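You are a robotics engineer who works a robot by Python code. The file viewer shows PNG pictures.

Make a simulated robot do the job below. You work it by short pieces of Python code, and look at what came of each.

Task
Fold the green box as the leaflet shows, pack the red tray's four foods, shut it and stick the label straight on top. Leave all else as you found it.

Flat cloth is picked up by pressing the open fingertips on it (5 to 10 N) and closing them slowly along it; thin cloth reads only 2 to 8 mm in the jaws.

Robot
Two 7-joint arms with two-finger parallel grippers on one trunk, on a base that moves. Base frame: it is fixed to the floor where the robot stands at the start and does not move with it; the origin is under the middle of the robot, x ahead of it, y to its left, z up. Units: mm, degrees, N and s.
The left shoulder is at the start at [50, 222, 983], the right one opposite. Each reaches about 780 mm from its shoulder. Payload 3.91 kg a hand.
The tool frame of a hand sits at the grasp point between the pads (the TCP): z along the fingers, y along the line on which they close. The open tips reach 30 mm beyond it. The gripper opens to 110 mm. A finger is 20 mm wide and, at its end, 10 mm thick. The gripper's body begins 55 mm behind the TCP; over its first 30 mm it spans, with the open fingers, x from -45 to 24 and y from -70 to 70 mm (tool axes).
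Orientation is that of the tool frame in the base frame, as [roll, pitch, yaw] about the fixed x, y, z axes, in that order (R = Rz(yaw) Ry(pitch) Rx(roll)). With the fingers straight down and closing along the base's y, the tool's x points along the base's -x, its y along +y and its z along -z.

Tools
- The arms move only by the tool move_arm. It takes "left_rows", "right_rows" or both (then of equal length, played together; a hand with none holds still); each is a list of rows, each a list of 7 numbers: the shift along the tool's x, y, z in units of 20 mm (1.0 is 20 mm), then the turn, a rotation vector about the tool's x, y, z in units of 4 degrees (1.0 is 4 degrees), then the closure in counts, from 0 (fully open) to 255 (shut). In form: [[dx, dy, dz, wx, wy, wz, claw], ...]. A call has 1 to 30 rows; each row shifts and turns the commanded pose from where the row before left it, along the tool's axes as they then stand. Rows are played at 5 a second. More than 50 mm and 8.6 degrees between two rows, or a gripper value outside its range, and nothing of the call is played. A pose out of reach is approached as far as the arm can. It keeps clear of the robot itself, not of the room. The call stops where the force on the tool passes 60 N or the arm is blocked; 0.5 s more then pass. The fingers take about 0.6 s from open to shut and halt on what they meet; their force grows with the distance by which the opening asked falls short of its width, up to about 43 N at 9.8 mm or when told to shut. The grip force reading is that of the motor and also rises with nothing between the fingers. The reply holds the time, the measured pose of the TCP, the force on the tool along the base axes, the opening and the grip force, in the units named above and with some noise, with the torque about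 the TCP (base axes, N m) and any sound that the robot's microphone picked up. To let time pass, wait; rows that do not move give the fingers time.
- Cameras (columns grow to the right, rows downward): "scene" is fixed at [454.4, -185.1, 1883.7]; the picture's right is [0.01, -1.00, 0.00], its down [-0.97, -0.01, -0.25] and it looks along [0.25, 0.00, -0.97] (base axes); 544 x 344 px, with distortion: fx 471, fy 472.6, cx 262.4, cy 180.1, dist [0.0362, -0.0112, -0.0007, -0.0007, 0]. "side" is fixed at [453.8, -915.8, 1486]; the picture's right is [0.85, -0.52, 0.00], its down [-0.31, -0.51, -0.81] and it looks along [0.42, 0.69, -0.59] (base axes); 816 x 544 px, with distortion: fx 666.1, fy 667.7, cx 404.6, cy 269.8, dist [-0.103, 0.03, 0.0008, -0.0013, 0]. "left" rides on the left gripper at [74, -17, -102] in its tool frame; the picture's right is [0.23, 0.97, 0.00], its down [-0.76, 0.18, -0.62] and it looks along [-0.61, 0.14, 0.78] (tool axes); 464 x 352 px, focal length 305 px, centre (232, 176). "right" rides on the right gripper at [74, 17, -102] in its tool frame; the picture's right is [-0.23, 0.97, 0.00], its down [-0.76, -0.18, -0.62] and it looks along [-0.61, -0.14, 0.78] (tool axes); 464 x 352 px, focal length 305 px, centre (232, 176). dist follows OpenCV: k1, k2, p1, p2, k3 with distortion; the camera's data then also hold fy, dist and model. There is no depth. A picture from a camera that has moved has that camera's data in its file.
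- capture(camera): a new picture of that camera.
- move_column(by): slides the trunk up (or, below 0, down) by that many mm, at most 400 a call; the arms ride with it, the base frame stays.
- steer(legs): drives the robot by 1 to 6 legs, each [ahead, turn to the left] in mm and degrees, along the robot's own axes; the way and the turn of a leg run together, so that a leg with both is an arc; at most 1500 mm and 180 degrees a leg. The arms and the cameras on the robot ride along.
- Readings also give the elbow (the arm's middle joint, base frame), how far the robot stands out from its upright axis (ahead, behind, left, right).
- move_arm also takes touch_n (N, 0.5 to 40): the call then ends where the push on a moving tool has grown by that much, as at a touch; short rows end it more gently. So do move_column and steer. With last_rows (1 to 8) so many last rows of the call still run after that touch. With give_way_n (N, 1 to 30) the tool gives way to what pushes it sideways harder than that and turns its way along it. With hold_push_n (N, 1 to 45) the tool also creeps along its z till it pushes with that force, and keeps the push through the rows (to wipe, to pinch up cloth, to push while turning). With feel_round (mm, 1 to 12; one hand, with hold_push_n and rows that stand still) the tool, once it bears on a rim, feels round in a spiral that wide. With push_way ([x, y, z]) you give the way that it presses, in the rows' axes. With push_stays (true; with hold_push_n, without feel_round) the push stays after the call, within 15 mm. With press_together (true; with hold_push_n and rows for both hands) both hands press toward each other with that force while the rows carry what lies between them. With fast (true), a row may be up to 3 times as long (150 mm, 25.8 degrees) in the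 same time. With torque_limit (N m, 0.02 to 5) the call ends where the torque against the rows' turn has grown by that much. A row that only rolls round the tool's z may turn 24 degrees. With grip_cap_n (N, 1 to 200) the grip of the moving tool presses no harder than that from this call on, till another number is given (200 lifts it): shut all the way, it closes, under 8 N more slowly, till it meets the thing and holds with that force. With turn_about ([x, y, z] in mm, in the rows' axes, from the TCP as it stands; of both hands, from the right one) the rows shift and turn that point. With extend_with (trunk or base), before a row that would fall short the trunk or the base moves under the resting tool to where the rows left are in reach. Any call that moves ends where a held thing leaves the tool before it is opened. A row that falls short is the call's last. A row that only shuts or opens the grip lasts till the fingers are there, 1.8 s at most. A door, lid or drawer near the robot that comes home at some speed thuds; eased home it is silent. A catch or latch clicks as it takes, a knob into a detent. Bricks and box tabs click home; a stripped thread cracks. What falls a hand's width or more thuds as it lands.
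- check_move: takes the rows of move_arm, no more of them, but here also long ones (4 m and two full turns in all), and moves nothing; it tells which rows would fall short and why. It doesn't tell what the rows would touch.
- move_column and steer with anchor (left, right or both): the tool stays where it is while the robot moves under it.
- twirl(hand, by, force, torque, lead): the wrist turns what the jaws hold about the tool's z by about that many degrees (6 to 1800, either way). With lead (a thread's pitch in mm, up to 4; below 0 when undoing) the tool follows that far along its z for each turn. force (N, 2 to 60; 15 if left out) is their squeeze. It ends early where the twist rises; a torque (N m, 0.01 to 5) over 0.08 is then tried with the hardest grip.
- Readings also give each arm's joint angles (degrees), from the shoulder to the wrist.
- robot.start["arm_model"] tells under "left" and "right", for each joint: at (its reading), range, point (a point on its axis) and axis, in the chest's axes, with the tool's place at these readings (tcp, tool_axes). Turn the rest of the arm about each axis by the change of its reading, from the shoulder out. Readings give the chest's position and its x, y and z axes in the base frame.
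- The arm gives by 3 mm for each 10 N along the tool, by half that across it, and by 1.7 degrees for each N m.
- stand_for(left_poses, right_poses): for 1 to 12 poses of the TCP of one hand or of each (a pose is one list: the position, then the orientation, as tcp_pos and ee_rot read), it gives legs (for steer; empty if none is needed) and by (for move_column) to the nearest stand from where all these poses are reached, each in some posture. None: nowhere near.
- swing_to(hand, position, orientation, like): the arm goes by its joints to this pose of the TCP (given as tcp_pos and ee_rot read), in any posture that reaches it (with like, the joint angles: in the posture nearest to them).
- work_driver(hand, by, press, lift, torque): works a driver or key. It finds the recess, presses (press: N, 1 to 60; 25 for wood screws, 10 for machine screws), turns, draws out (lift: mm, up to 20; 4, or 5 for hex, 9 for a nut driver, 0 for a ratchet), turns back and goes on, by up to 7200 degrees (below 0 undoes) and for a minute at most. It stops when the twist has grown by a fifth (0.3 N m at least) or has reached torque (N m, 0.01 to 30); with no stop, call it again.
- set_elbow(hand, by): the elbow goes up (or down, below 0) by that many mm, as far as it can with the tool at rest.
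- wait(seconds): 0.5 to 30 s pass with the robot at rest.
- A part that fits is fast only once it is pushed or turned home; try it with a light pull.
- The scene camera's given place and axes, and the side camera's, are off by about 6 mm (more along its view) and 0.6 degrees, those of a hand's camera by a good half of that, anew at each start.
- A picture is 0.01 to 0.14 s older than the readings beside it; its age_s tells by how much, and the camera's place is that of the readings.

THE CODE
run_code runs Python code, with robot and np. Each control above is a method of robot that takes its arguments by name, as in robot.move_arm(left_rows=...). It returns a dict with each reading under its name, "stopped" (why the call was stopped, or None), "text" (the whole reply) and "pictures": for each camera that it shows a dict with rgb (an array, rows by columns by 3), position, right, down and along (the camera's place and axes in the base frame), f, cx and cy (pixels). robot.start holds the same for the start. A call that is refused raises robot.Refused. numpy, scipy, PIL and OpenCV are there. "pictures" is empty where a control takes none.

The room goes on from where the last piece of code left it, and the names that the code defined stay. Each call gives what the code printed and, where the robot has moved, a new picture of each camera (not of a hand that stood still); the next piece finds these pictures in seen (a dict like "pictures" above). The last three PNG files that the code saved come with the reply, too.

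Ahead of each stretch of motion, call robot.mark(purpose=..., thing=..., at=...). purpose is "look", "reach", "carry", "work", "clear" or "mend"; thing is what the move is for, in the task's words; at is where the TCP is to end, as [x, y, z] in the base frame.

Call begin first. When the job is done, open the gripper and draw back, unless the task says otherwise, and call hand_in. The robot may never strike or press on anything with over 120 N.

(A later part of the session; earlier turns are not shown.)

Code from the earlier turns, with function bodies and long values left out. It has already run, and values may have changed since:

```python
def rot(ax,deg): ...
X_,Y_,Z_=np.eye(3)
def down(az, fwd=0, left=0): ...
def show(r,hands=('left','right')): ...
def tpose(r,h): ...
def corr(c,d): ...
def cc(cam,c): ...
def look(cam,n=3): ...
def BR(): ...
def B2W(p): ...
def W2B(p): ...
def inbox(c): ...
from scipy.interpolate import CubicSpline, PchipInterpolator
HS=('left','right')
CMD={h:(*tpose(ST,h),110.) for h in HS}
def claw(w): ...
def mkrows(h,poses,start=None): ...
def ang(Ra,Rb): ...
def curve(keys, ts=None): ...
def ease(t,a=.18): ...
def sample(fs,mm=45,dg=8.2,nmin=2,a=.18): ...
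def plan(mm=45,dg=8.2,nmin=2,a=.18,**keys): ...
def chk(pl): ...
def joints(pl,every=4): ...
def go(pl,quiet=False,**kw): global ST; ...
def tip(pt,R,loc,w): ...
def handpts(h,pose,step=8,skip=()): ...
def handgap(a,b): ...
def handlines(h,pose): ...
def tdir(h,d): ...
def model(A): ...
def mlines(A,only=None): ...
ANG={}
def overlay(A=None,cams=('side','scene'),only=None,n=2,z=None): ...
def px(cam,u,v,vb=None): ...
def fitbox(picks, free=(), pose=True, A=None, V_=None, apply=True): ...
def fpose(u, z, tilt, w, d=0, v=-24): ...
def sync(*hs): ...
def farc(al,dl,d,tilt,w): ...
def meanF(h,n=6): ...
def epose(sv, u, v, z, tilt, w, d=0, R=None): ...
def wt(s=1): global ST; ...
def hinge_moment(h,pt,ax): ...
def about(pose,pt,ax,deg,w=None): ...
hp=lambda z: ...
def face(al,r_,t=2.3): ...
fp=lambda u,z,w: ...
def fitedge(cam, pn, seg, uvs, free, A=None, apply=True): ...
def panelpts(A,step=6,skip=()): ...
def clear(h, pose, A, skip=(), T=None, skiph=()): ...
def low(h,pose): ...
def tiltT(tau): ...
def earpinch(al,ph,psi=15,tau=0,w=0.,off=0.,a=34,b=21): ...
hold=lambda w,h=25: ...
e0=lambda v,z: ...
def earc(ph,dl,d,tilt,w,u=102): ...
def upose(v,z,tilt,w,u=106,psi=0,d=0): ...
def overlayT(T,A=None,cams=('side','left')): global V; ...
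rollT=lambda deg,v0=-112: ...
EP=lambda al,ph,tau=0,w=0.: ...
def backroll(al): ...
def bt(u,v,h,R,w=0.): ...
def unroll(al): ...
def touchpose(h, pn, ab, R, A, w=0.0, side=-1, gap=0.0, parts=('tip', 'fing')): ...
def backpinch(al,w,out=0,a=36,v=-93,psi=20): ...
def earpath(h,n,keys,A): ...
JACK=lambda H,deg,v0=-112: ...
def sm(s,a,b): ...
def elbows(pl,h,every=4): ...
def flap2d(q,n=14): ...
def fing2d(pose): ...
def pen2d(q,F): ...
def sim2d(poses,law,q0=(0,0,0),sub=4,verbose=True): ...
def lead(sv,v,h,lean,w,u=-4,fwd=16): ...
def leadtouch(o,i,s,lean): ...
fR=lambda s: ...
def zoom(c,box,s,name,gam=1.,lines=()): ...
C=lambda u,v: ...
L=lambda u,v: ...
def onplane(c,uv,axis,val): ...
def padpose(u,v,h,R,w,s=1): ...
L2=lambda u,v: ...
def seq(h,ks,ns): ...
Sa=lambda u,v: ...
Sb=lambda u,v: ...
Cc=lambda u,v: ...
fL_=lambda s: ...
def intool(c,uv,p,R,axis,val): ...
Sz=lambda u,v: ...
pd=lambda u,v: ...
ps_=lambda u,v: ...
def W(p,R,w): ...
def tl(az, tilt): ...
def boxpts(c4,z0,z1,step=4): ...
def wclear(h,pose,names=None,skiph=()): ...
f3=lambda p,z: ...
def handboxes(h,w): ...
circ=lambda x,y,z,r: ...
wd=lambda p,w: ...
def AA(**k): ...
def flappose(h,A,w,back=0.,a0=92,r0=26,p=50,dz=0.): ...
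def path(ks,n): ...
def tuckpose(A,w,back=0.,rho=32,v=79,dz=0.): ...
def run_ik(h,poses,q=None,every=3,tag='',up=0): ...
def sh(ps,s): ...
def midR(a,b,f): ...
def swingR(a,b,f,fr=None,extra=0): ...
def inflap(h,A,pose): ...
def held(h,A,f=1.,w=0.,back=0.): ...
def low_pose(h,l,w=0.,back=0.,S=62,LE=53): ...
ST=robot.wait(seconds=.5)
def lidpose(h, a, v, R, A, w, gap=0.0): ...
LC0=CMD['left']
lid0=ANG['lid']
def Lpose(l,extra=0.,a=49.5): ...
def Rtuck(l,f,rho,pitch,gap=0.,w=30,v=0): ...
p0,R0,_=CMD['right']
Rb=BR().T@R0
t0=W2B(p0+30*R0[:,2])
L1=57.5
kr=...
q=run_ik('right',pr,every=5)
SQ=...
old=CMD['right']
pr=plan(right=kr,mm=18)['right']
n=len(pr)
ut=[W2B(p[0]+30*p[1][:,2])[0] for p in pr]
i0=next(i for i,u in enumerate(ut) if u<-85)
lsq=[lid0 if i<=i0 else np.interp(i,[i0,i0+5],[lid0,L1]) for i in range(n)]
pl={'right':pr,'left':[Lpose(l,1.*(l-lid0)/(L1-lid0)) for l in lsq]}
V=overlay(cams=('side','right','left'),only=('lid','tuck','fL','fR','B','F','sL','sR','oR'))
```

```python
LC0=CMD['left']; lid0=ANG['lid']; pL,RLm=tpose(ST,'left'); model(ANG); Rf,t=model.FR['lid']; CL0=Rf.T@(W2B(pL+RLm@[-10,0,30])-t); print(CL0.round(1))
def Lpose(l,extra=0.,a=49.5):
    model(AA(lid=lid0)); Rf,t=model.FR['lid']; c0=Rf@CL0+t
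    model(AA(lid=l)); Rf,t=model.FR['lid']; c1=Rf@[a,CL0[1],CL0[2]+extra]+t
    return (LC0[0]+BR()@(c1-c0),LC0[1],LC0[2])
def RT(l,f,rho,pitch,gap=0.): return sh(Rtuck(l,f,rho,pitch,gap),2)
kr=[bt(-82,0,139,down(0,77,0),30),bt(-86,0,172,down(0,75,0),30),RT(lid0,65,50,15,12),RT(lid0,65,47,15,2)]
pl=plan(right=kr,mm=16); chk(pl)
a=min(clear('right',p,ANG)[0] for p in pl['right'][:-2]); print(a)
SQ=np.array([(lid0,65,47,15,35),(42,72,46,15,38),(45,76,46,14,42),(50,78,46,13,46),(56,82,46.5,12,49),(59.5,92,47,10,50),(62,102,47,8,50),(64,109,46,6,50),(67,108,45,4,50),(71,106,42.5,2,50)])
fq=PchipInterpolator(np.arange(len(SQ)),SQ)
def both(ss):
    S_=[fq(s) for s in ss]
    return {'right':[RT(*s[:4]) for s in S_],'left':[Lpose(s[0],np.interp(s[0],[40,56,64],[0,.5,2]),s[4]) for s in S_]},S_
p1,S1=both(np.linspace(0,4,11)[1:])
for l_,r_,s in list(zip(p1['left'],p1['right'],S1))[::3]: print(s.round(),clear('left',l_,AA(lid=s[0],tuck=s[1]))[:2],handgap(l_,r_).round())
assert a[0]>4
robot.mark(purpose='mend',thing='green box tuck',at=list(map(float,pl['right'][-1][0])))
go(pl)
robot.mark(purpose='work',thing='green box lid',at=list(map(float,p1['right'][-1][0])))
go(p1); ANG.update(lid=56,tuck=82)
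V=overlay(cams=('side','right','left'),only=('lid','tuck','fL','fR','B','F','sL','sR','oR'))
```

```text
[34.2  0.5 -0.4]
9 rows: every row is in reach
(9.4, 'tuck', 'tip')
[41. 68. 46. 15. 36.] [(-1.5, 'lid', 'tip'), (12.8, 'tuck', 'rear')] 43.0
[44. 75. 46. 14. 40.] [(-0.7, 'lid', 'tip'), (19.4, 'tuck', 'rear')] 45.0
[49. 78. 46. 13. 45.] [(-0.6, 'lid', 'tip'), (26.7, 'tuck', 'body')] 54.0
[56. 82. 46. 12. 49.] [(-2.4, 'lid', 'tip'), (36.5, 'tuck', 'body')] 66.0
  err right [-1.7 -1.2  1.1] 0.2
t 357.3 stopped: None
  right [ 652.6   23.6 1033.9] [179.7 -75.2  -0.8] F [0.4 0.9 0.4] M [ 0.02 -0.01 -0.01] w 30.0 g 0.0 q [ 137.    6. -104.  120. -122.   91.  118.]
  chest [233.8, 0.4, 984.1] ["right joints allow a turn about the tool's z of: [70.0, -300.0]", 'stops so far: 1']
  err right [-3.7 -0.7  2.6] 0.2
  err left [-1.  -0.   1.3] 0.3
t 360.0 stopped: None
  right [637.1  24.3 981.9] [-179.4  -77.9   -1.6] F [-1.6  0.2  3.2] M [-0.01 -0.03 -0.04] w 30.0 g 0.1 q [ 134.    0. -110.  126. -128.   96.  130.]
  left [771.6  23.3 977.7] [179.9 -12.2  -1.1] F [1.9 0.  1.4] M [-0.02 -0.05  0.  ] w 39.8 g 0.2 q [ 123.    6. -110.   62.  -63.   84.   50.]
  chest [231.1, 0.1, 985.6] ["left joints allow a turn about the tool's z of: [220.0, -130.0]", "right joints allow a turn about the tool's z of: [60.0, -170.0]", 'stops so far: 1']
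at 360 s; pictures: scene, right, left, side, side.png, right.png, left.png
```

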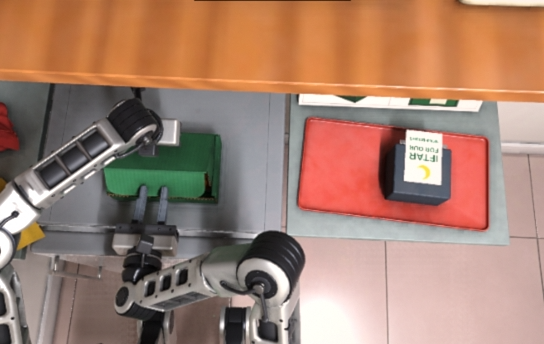

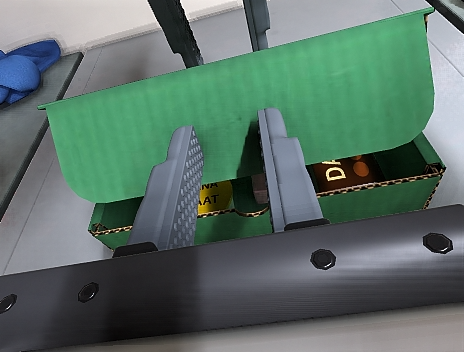

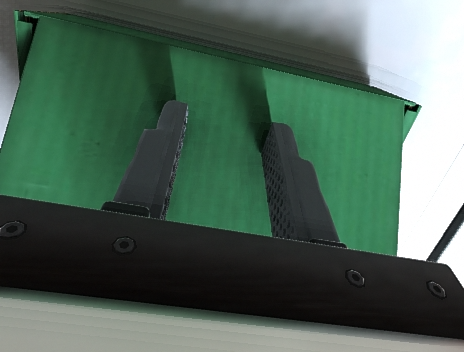

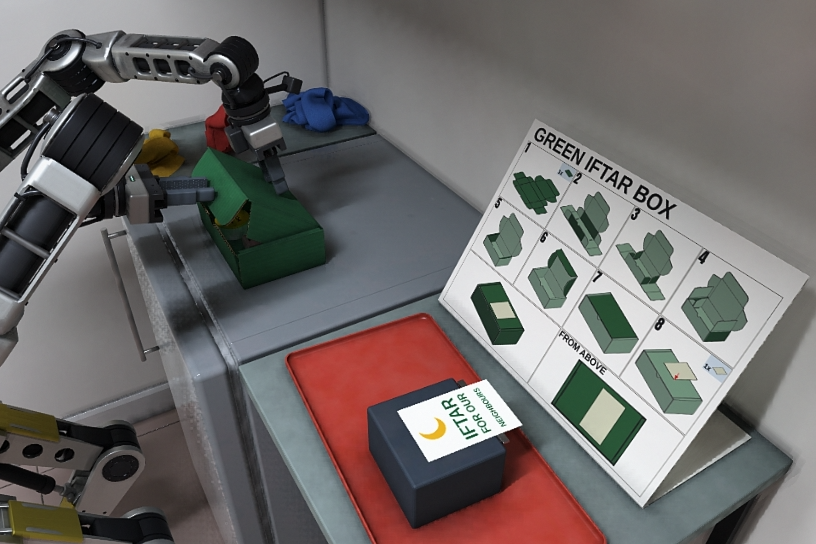

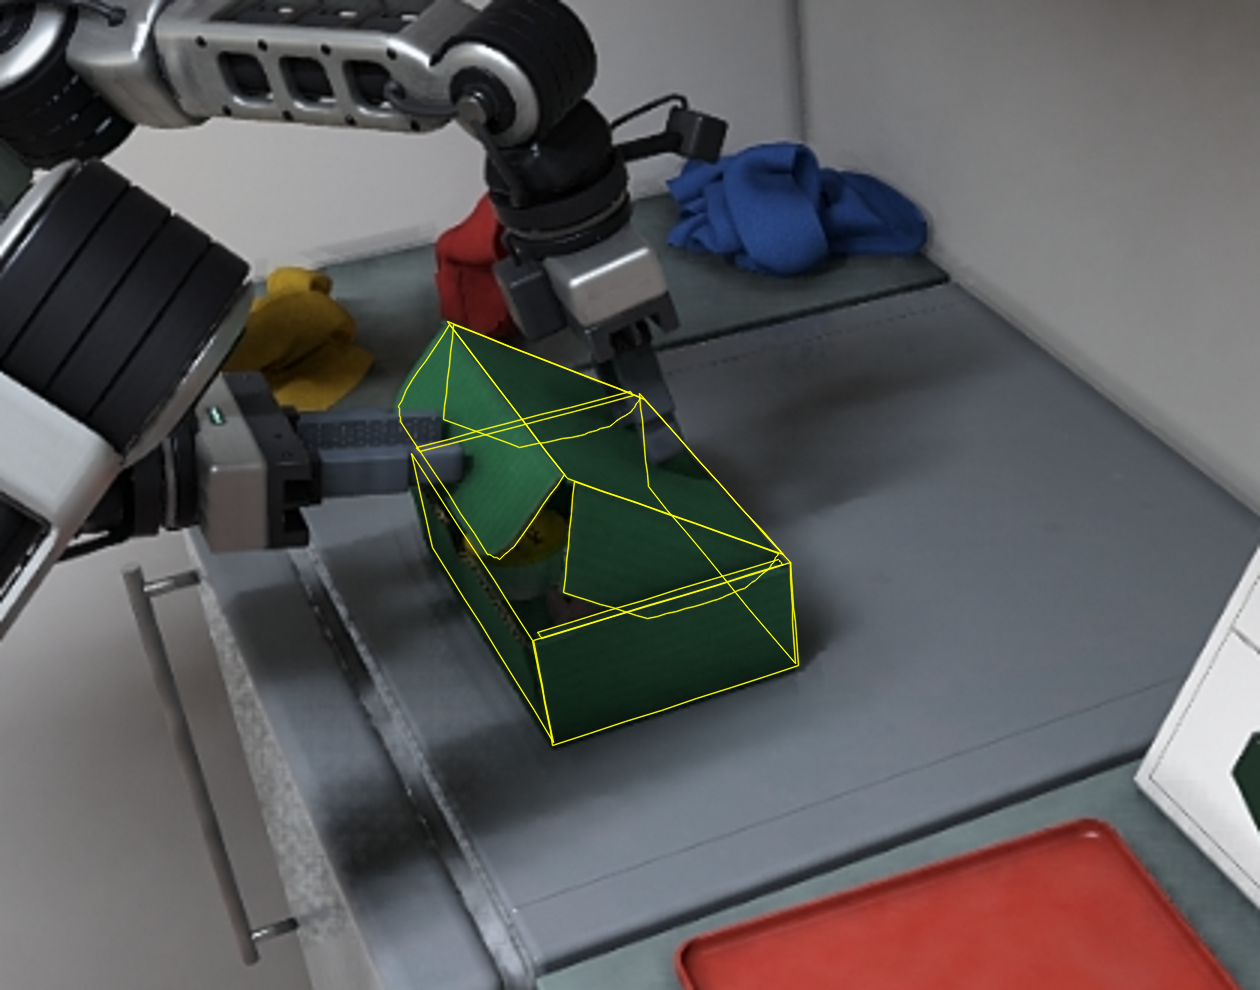

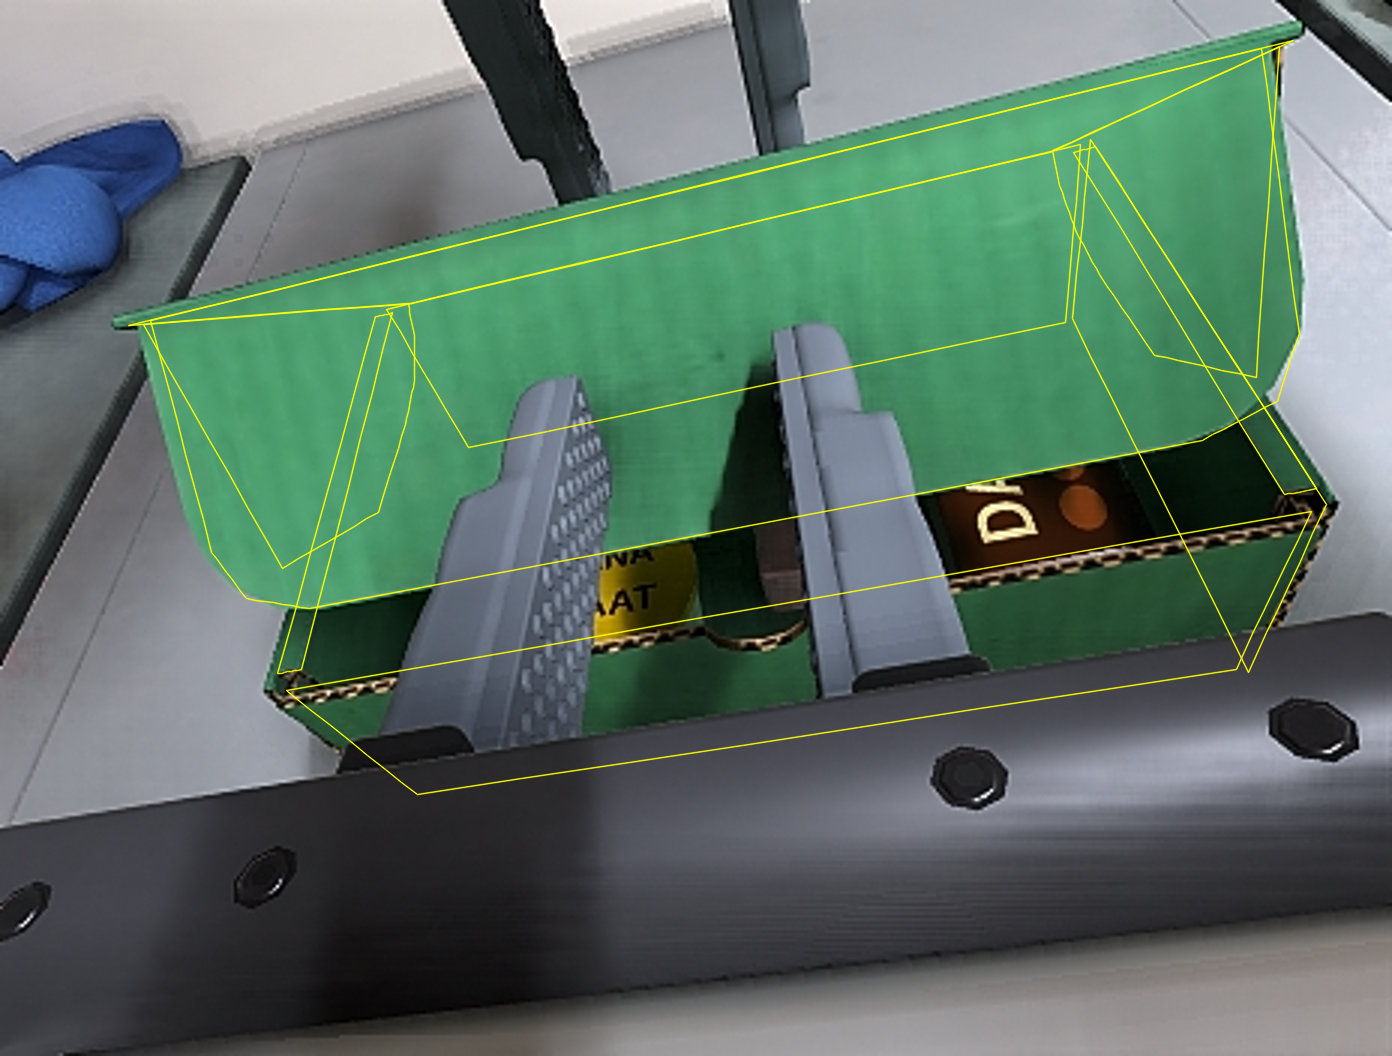

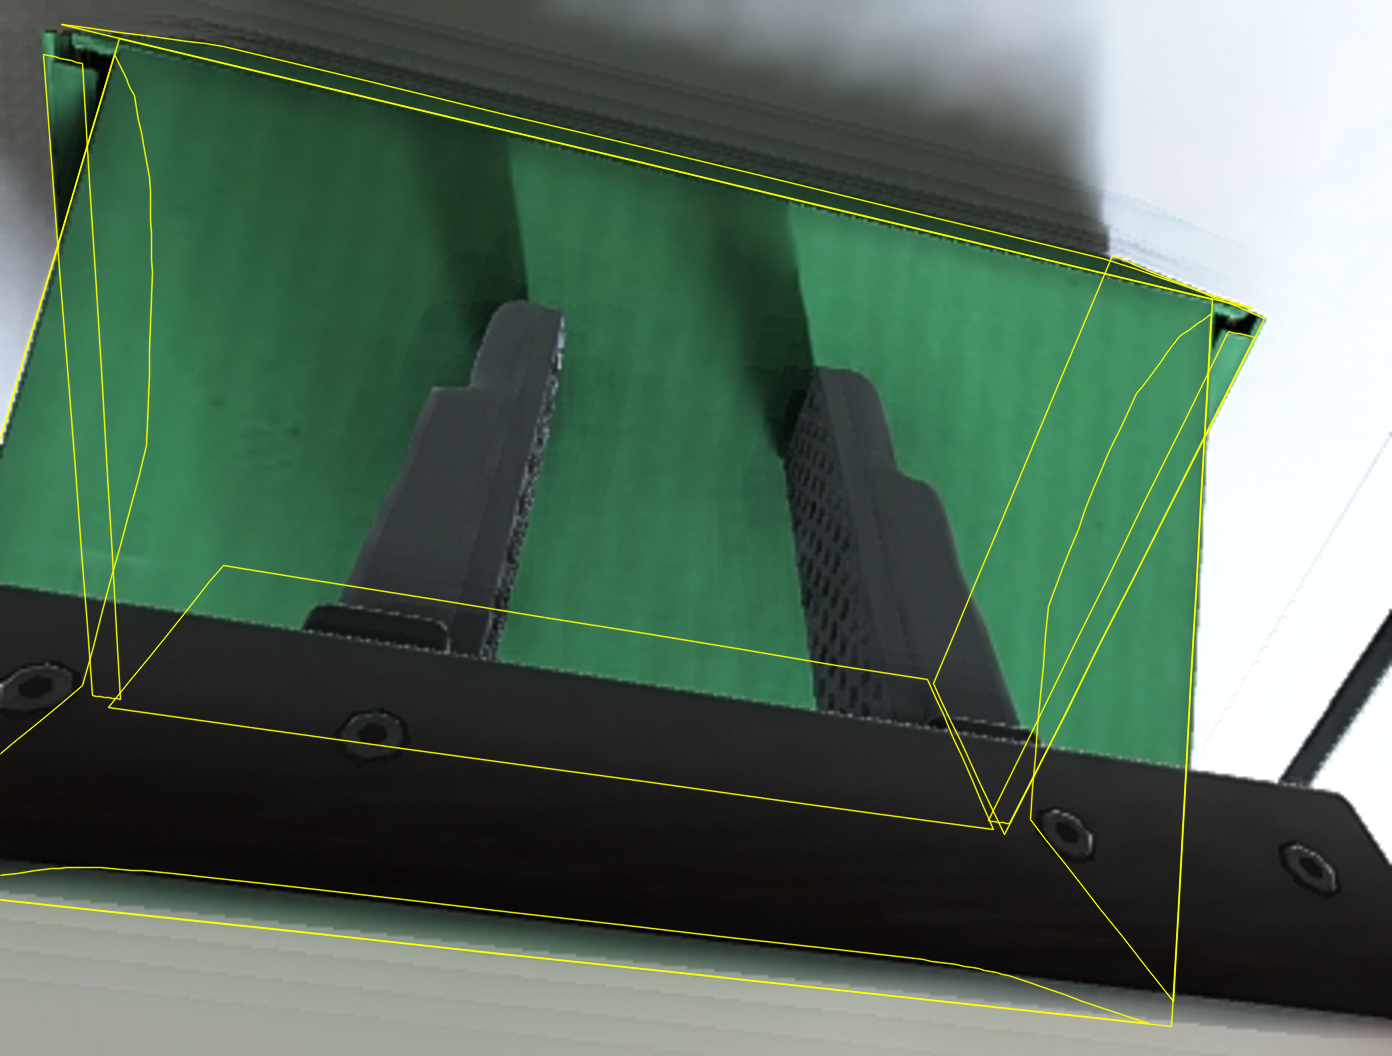

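```python
p2,S2_=both(np.linspace(4,7,9)[1:])
cmp_=lambda ps,f:[(p[0]+np.array([2.,0,-1.5])*f(i),p[1],p[2]) for i,p in enumerate(ps)]
p2['right']=cmp_(p2['right'],lambda i:min(1,(i+1)/4)); chk(p2)
go(p2); ANG.update(lid=64,tuck=109)
V=overlay(cams=('side','right'),only=('lid','tuck','F','oR','B'))
zoom(V['side'],(185,160,335,295),8,'side.png',.6,mlines(ANG,('tuck','F')));
```

```text
8 rows: every row is in reach
  err right [-4.2 -1.1  1.4] 0.4
  err left [-2.1  0.8  3.2] 0.2
t 362.0 stopped: None
  right [652.   23.7 947.7] [-178.2  -83.9   -2.5] F [-5.  -0.3  1.6] M [ 0.   -0.1  -0.03] w 30.3 g 0.0 q [ 129.   -5. -118.  124. -138.  100.  137.]
  left [765.3  24.2 972.9] [179.9 -12.2  -1. ] F [ 2.3 -0.8  2.5] M [-0.01 -0.08  0.  ] w 39.8 g 0.0 q [ 123.    7. -110.   65.  -64.   83.   51.]
  chest [230.7, 0.0, 985.5] ["left joints allow a turn about the tool's z of: [220.0, -130.0]", "right joints allow a turn about the tool's z of: [60.0, -330.0]", 'stops so far: 1']
at 362 s; pictures: scene, right, left, side, right.png, side.png
```

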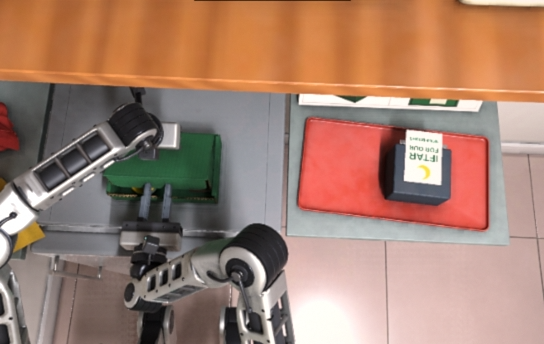

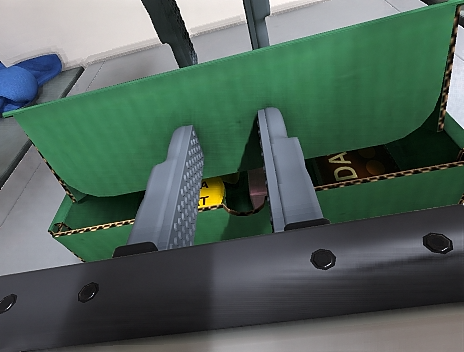

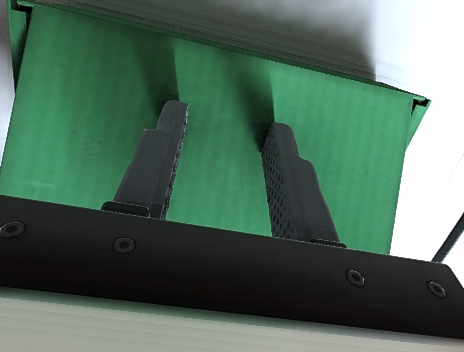

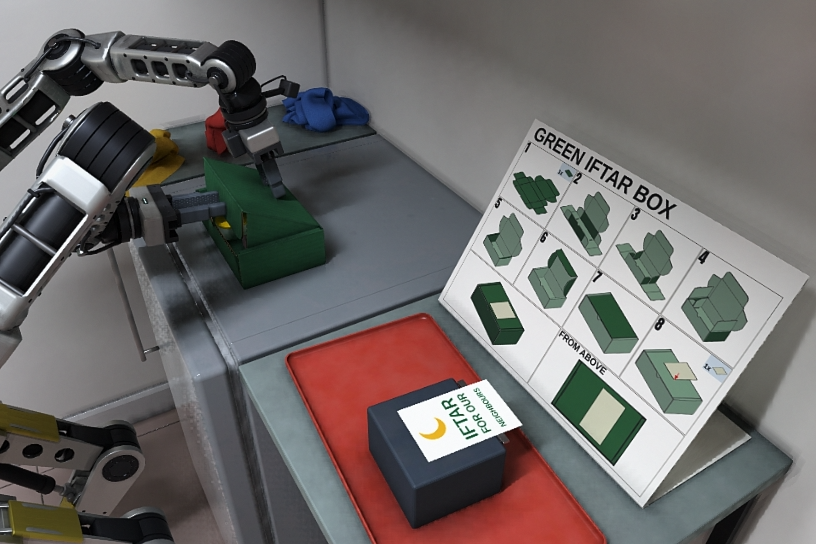

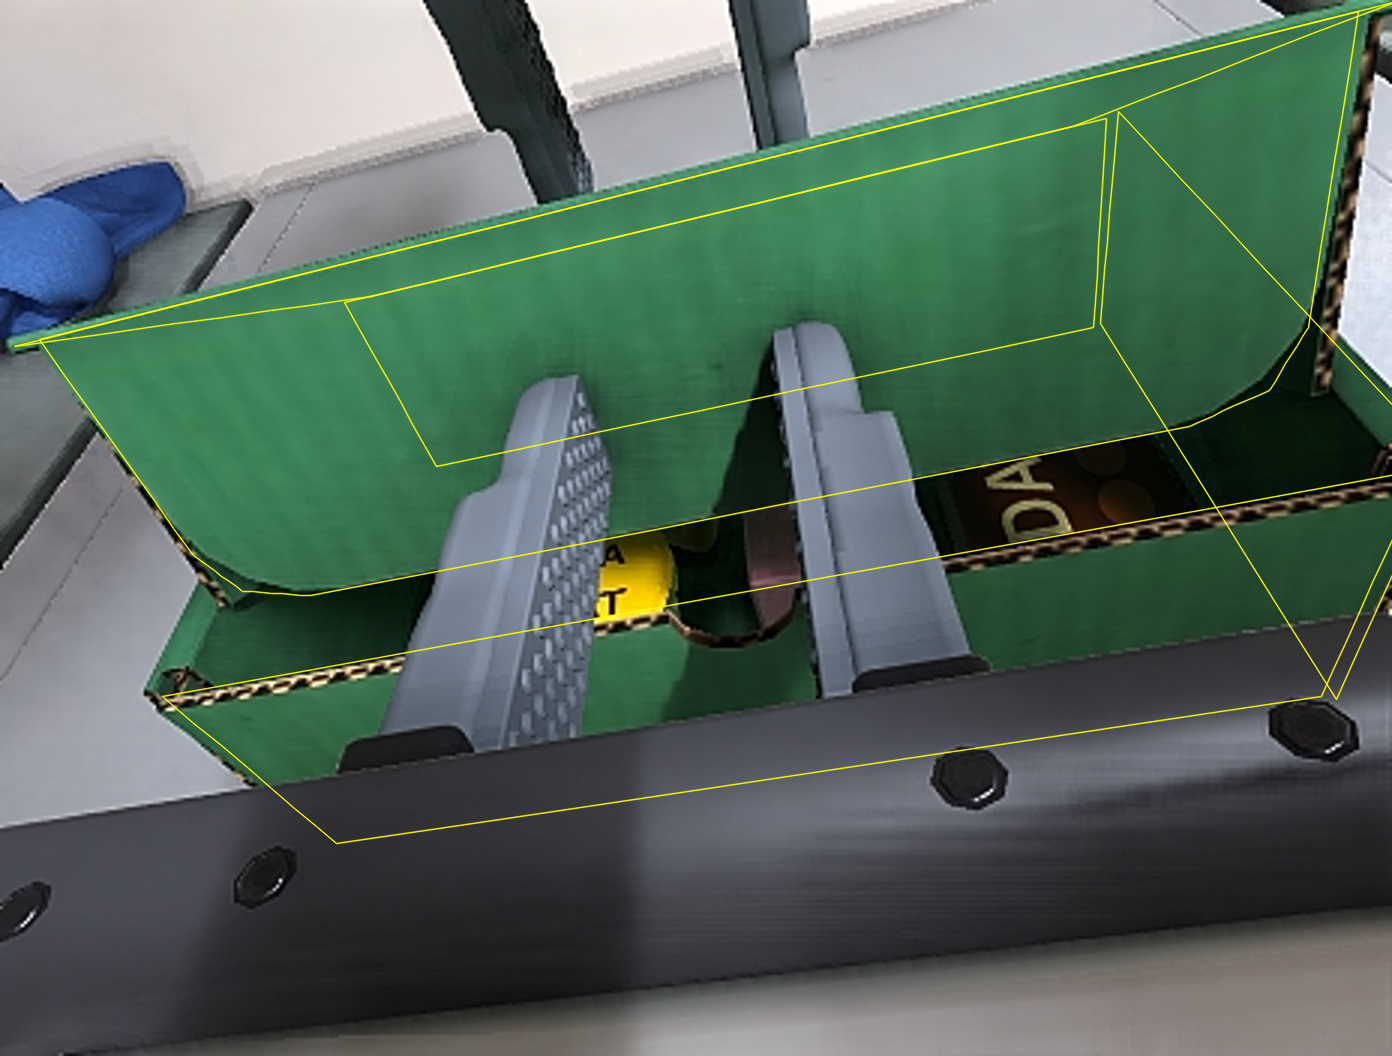

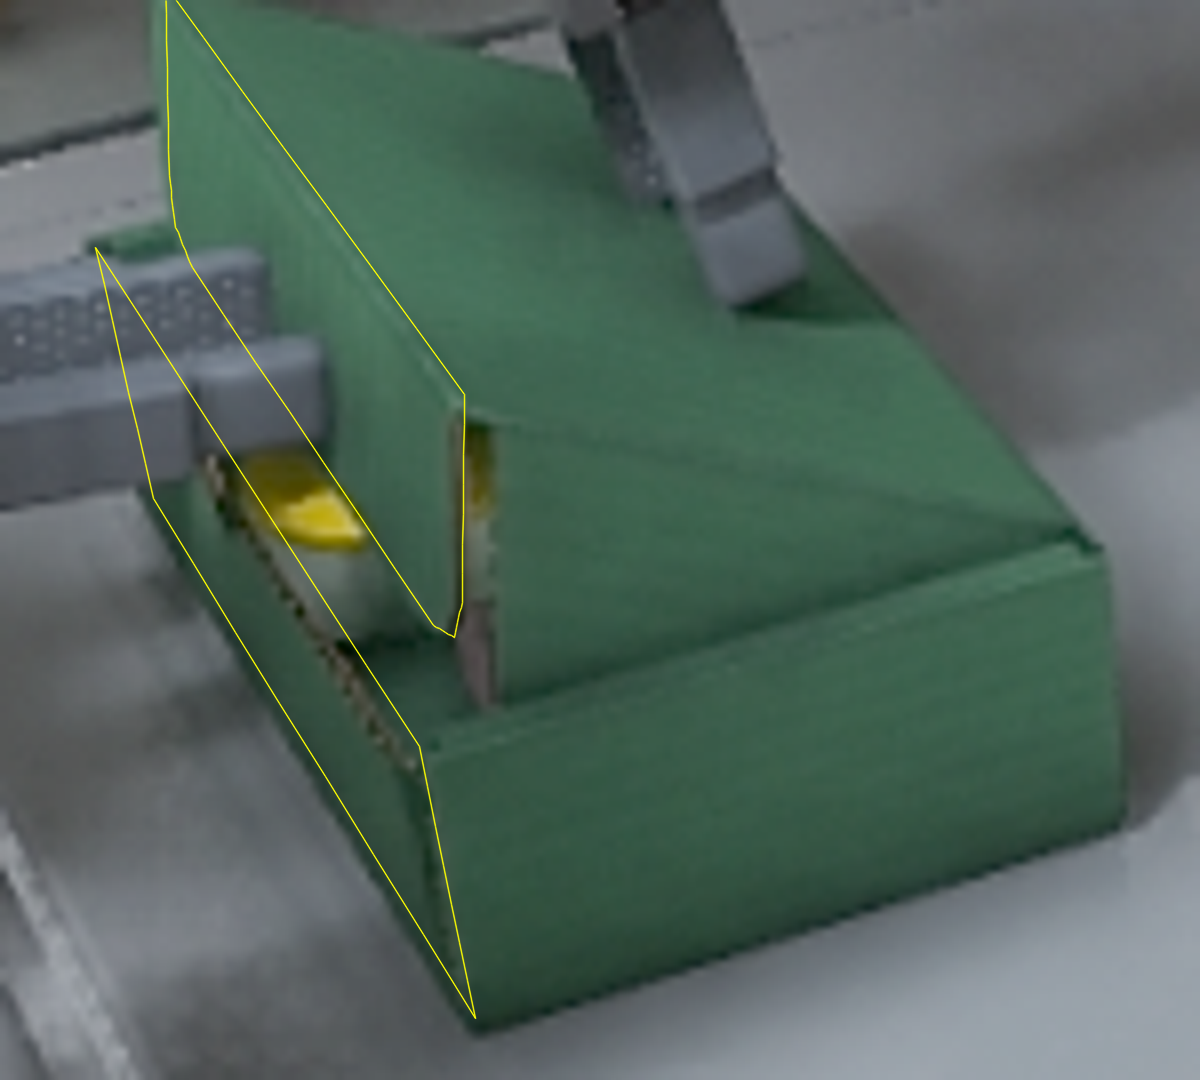

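```python
p3,S3_=both(np.linspace(7,9,5)[1:])
p3['right']=cmp_(p3['right'],lambda i:1)
p3['right']+=cmp_([RT(73,105,38,2),RT(75,104,33.5,2)],lambda i:1); p3['left']+=[Lpose(73,2.5,50),Lpose(75,3,50)]
chk(p3); print([clear('right',p,AA(lid=75,tuck=104),skip=('tuck','lid','fL','fR'))[0] for p in p3['right'][-3:]])
go(p3); ANG.update(lid=75,tuck=104)
V=overlay(cams=('right',),only=('lid','tuck','F','oR','B'))
zoom(look('side'),(185,160,335,295),8,'side.png',.6,mlines(ANG,('tuck','F')));
```

```text
6 rows: every row is in reach
[(3.4, 'F', 'tip'), (3.3, 'F', 'tip'), (3.3, 'F', 'tip')]
  err right [-4.  -0.9  0.1] 0.3
  err left [-0.6 -0.2  7.8] 0.7
t 363.7 stopped: None
  right [646.9  24.  932.5] [-179.5  -87.7   -1.6] F [-2.5  0.7 -2.6] M [0.01 0.09 0.02] w 29.7 g 0.0 q [ 127.   -9. -122.  124. -141.  105.  142.]
  left [763.2  23.3 967.6] [179.8 -12.7  -1. ] F [ 3.2 -0.7 11.9] M [ 0.03 -0.03 -0.05] w 39.8 g 0.1 q [ 123.    8. -111.   67.  -64.   82.   53.]
  chest [230.7, 0.1, 985.6] ["left joints allow a turn about the tool's z of: [220.0, -130.0]", "right joints allow a turn about the tool's z of: [50.0, -60.0]", 'stops so far: 1']
at 364 s; pictures: scene, right, left, side, right.png, side.png
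```

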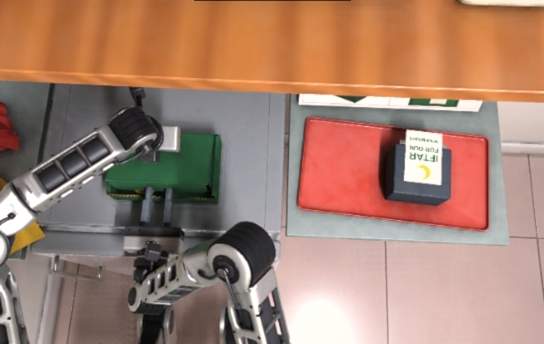

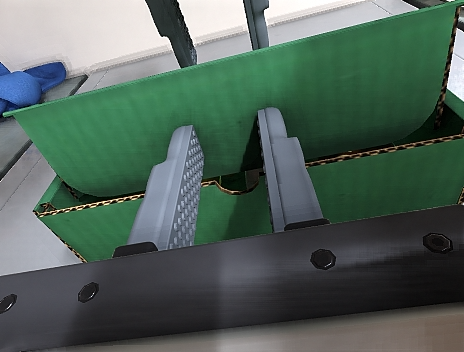

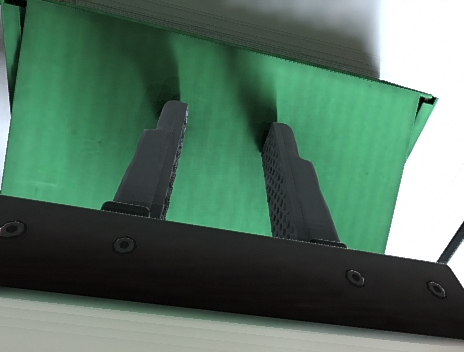

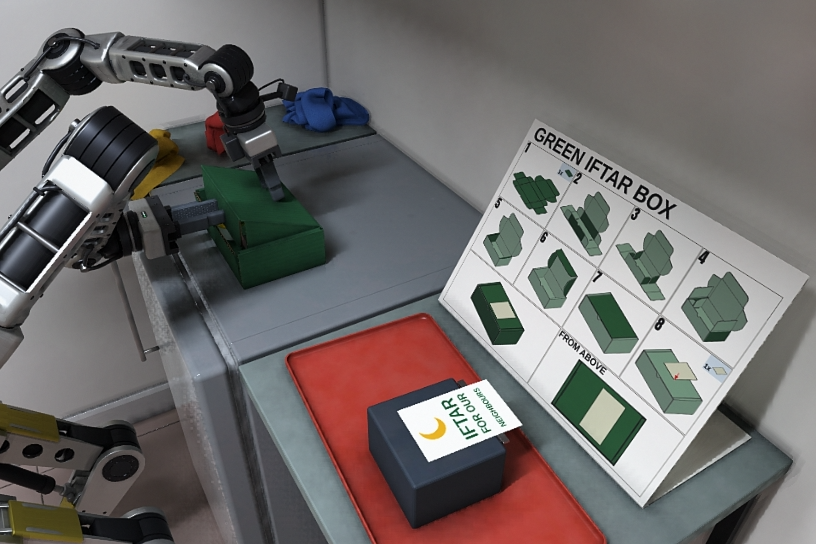

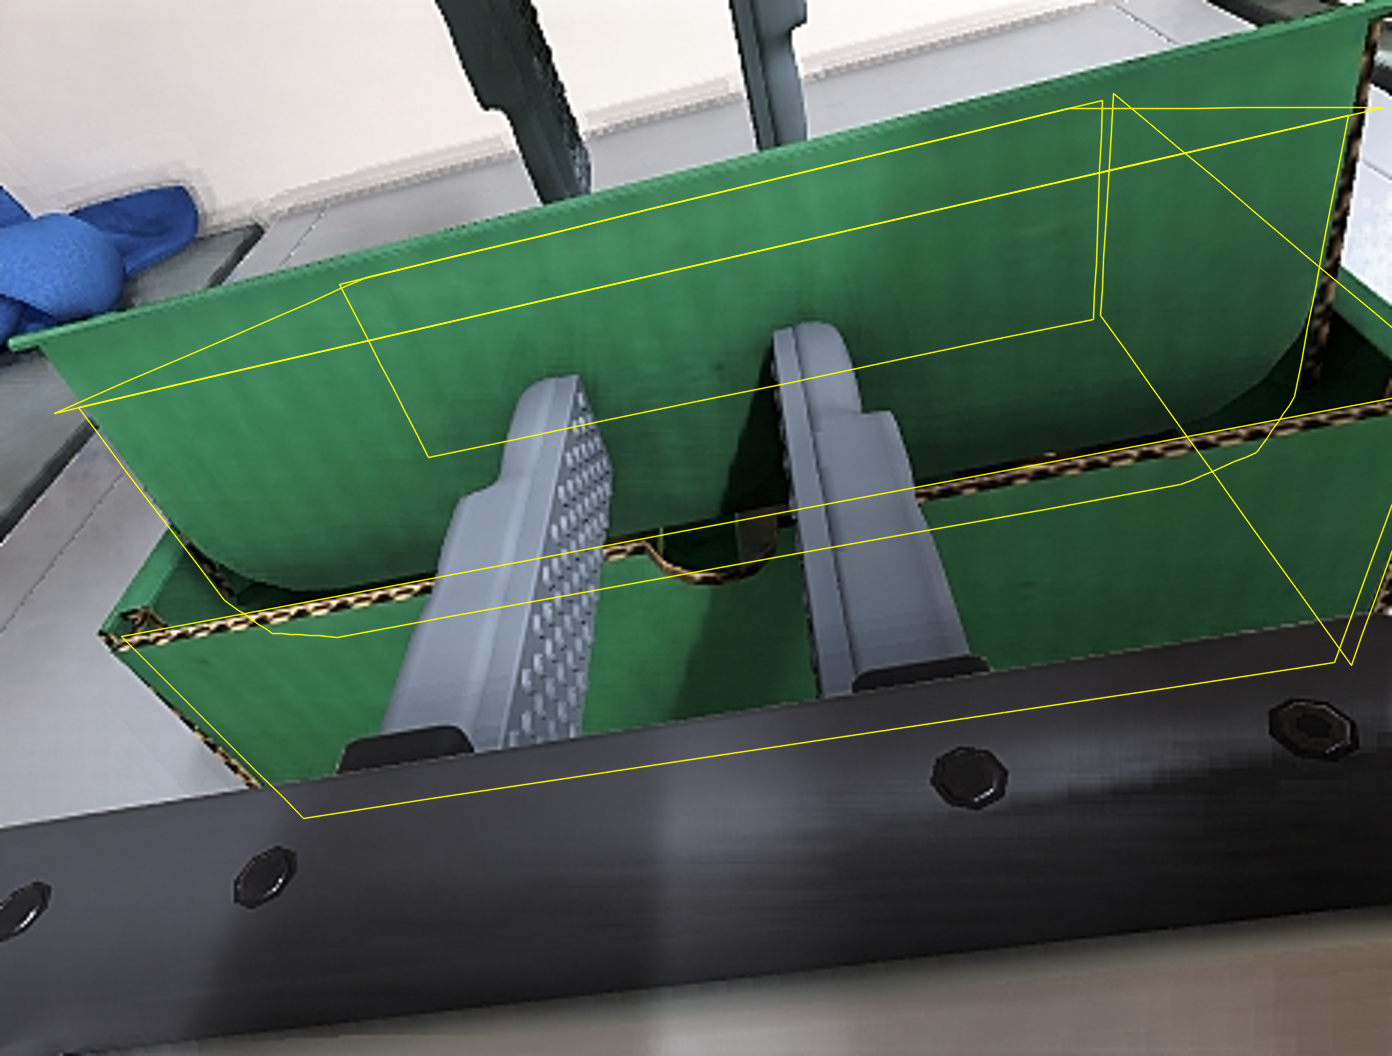

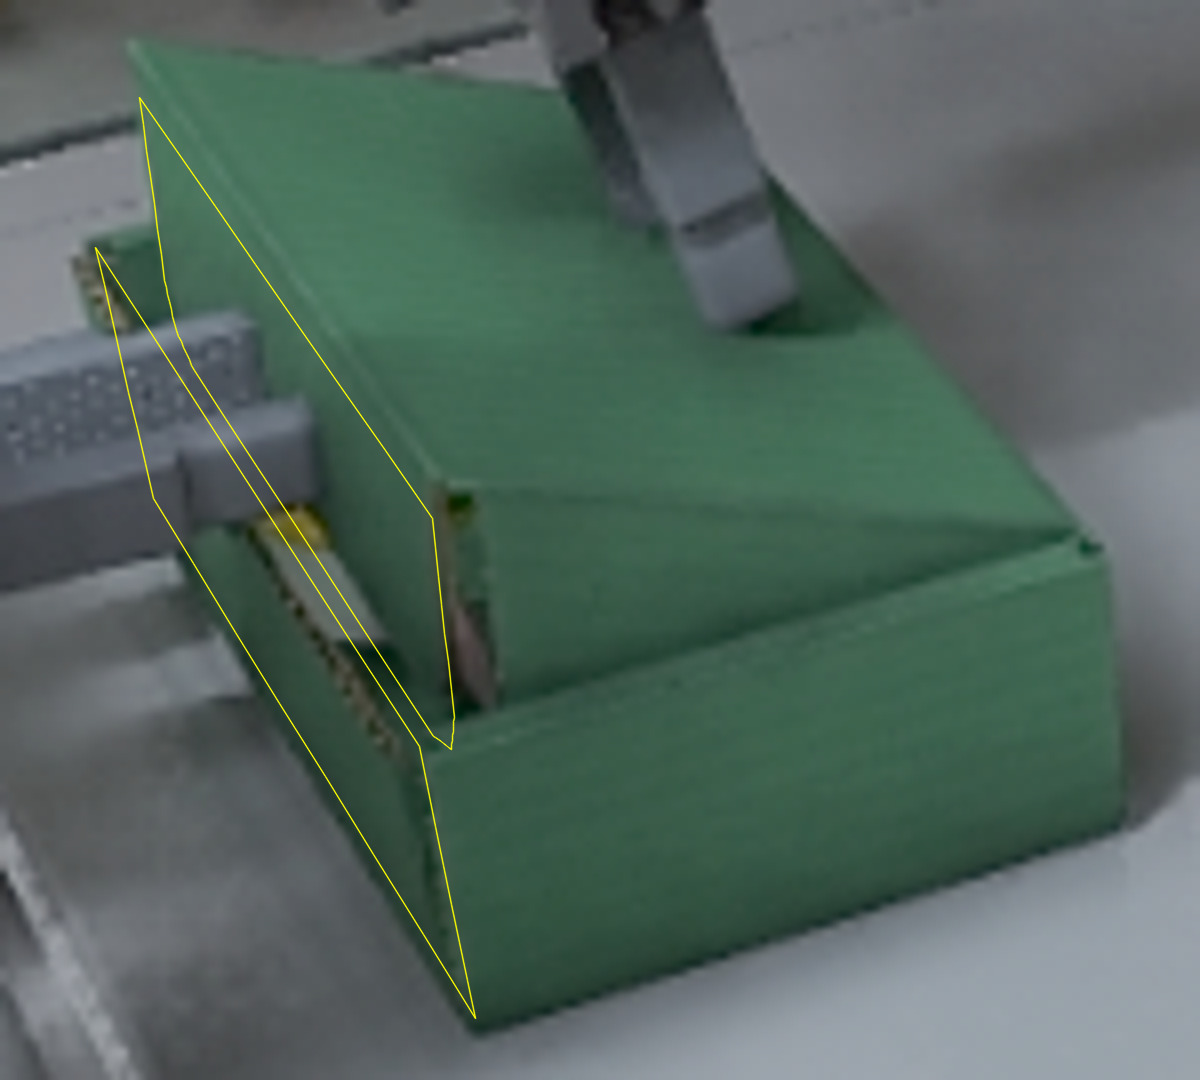

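```python
p0,R0,w0=CMD['right']
pl={'right':[(p0+[-d,0,z],R0,w0) for d,z in ((3,0),(7,.5),(14,2),(26,5),(36,8))],'left':[Lpose(l,3,50) for l in (75.5,76.5,78,80,82)]}
chk(pl); robot.mark(purpose='work',thing='green box lid',at=list(map(float,pl['left'][-1][0])))
go(pl); ANG.update(lid=80,tuck=98)
V=overlay(cams=('right','left'),only=('lid','tuck','F','oR','B'))
zoom(look('side'),(185,160,335,295),8,'side.png',.6,mlines(ANG,('lid','F')));
```

```text
5 rows: every row is in reach
  err right [-2.  -0.8  2. ] 0.2
  err left [-1.4  0.   3.5] 0.2
t 365.7 stopped: None
  right [612.9  24.1 942.4] [-177.4  -88.    -3.5] F [-0.5  0.  -0.8] M [ 0.   -0.01 -0.02] w 29.7 g 0.0 q [ 128.  -10. -117.  129. -136.  110.  143.]
  left [761.2  23.5 957.3] [179.9 -12.1  -1.1] F [-0.3  0.8  5.9] M [0.01 0.01 0.01] w 39.8 g 0.0 q [ 122.    8. -111.   69.  -65.   81.   54.]
  chest [230.9, 0.1, 985.7] ["left joints allow a turn about the tool's z of: [230.0, -130.0]", "right joints allow a turn about the tool's z of: [30.0, -80.0]", 'stops so far: 1']
at 366 s; pictures: scene, right, left, side, right.png, left.png, side.png
```

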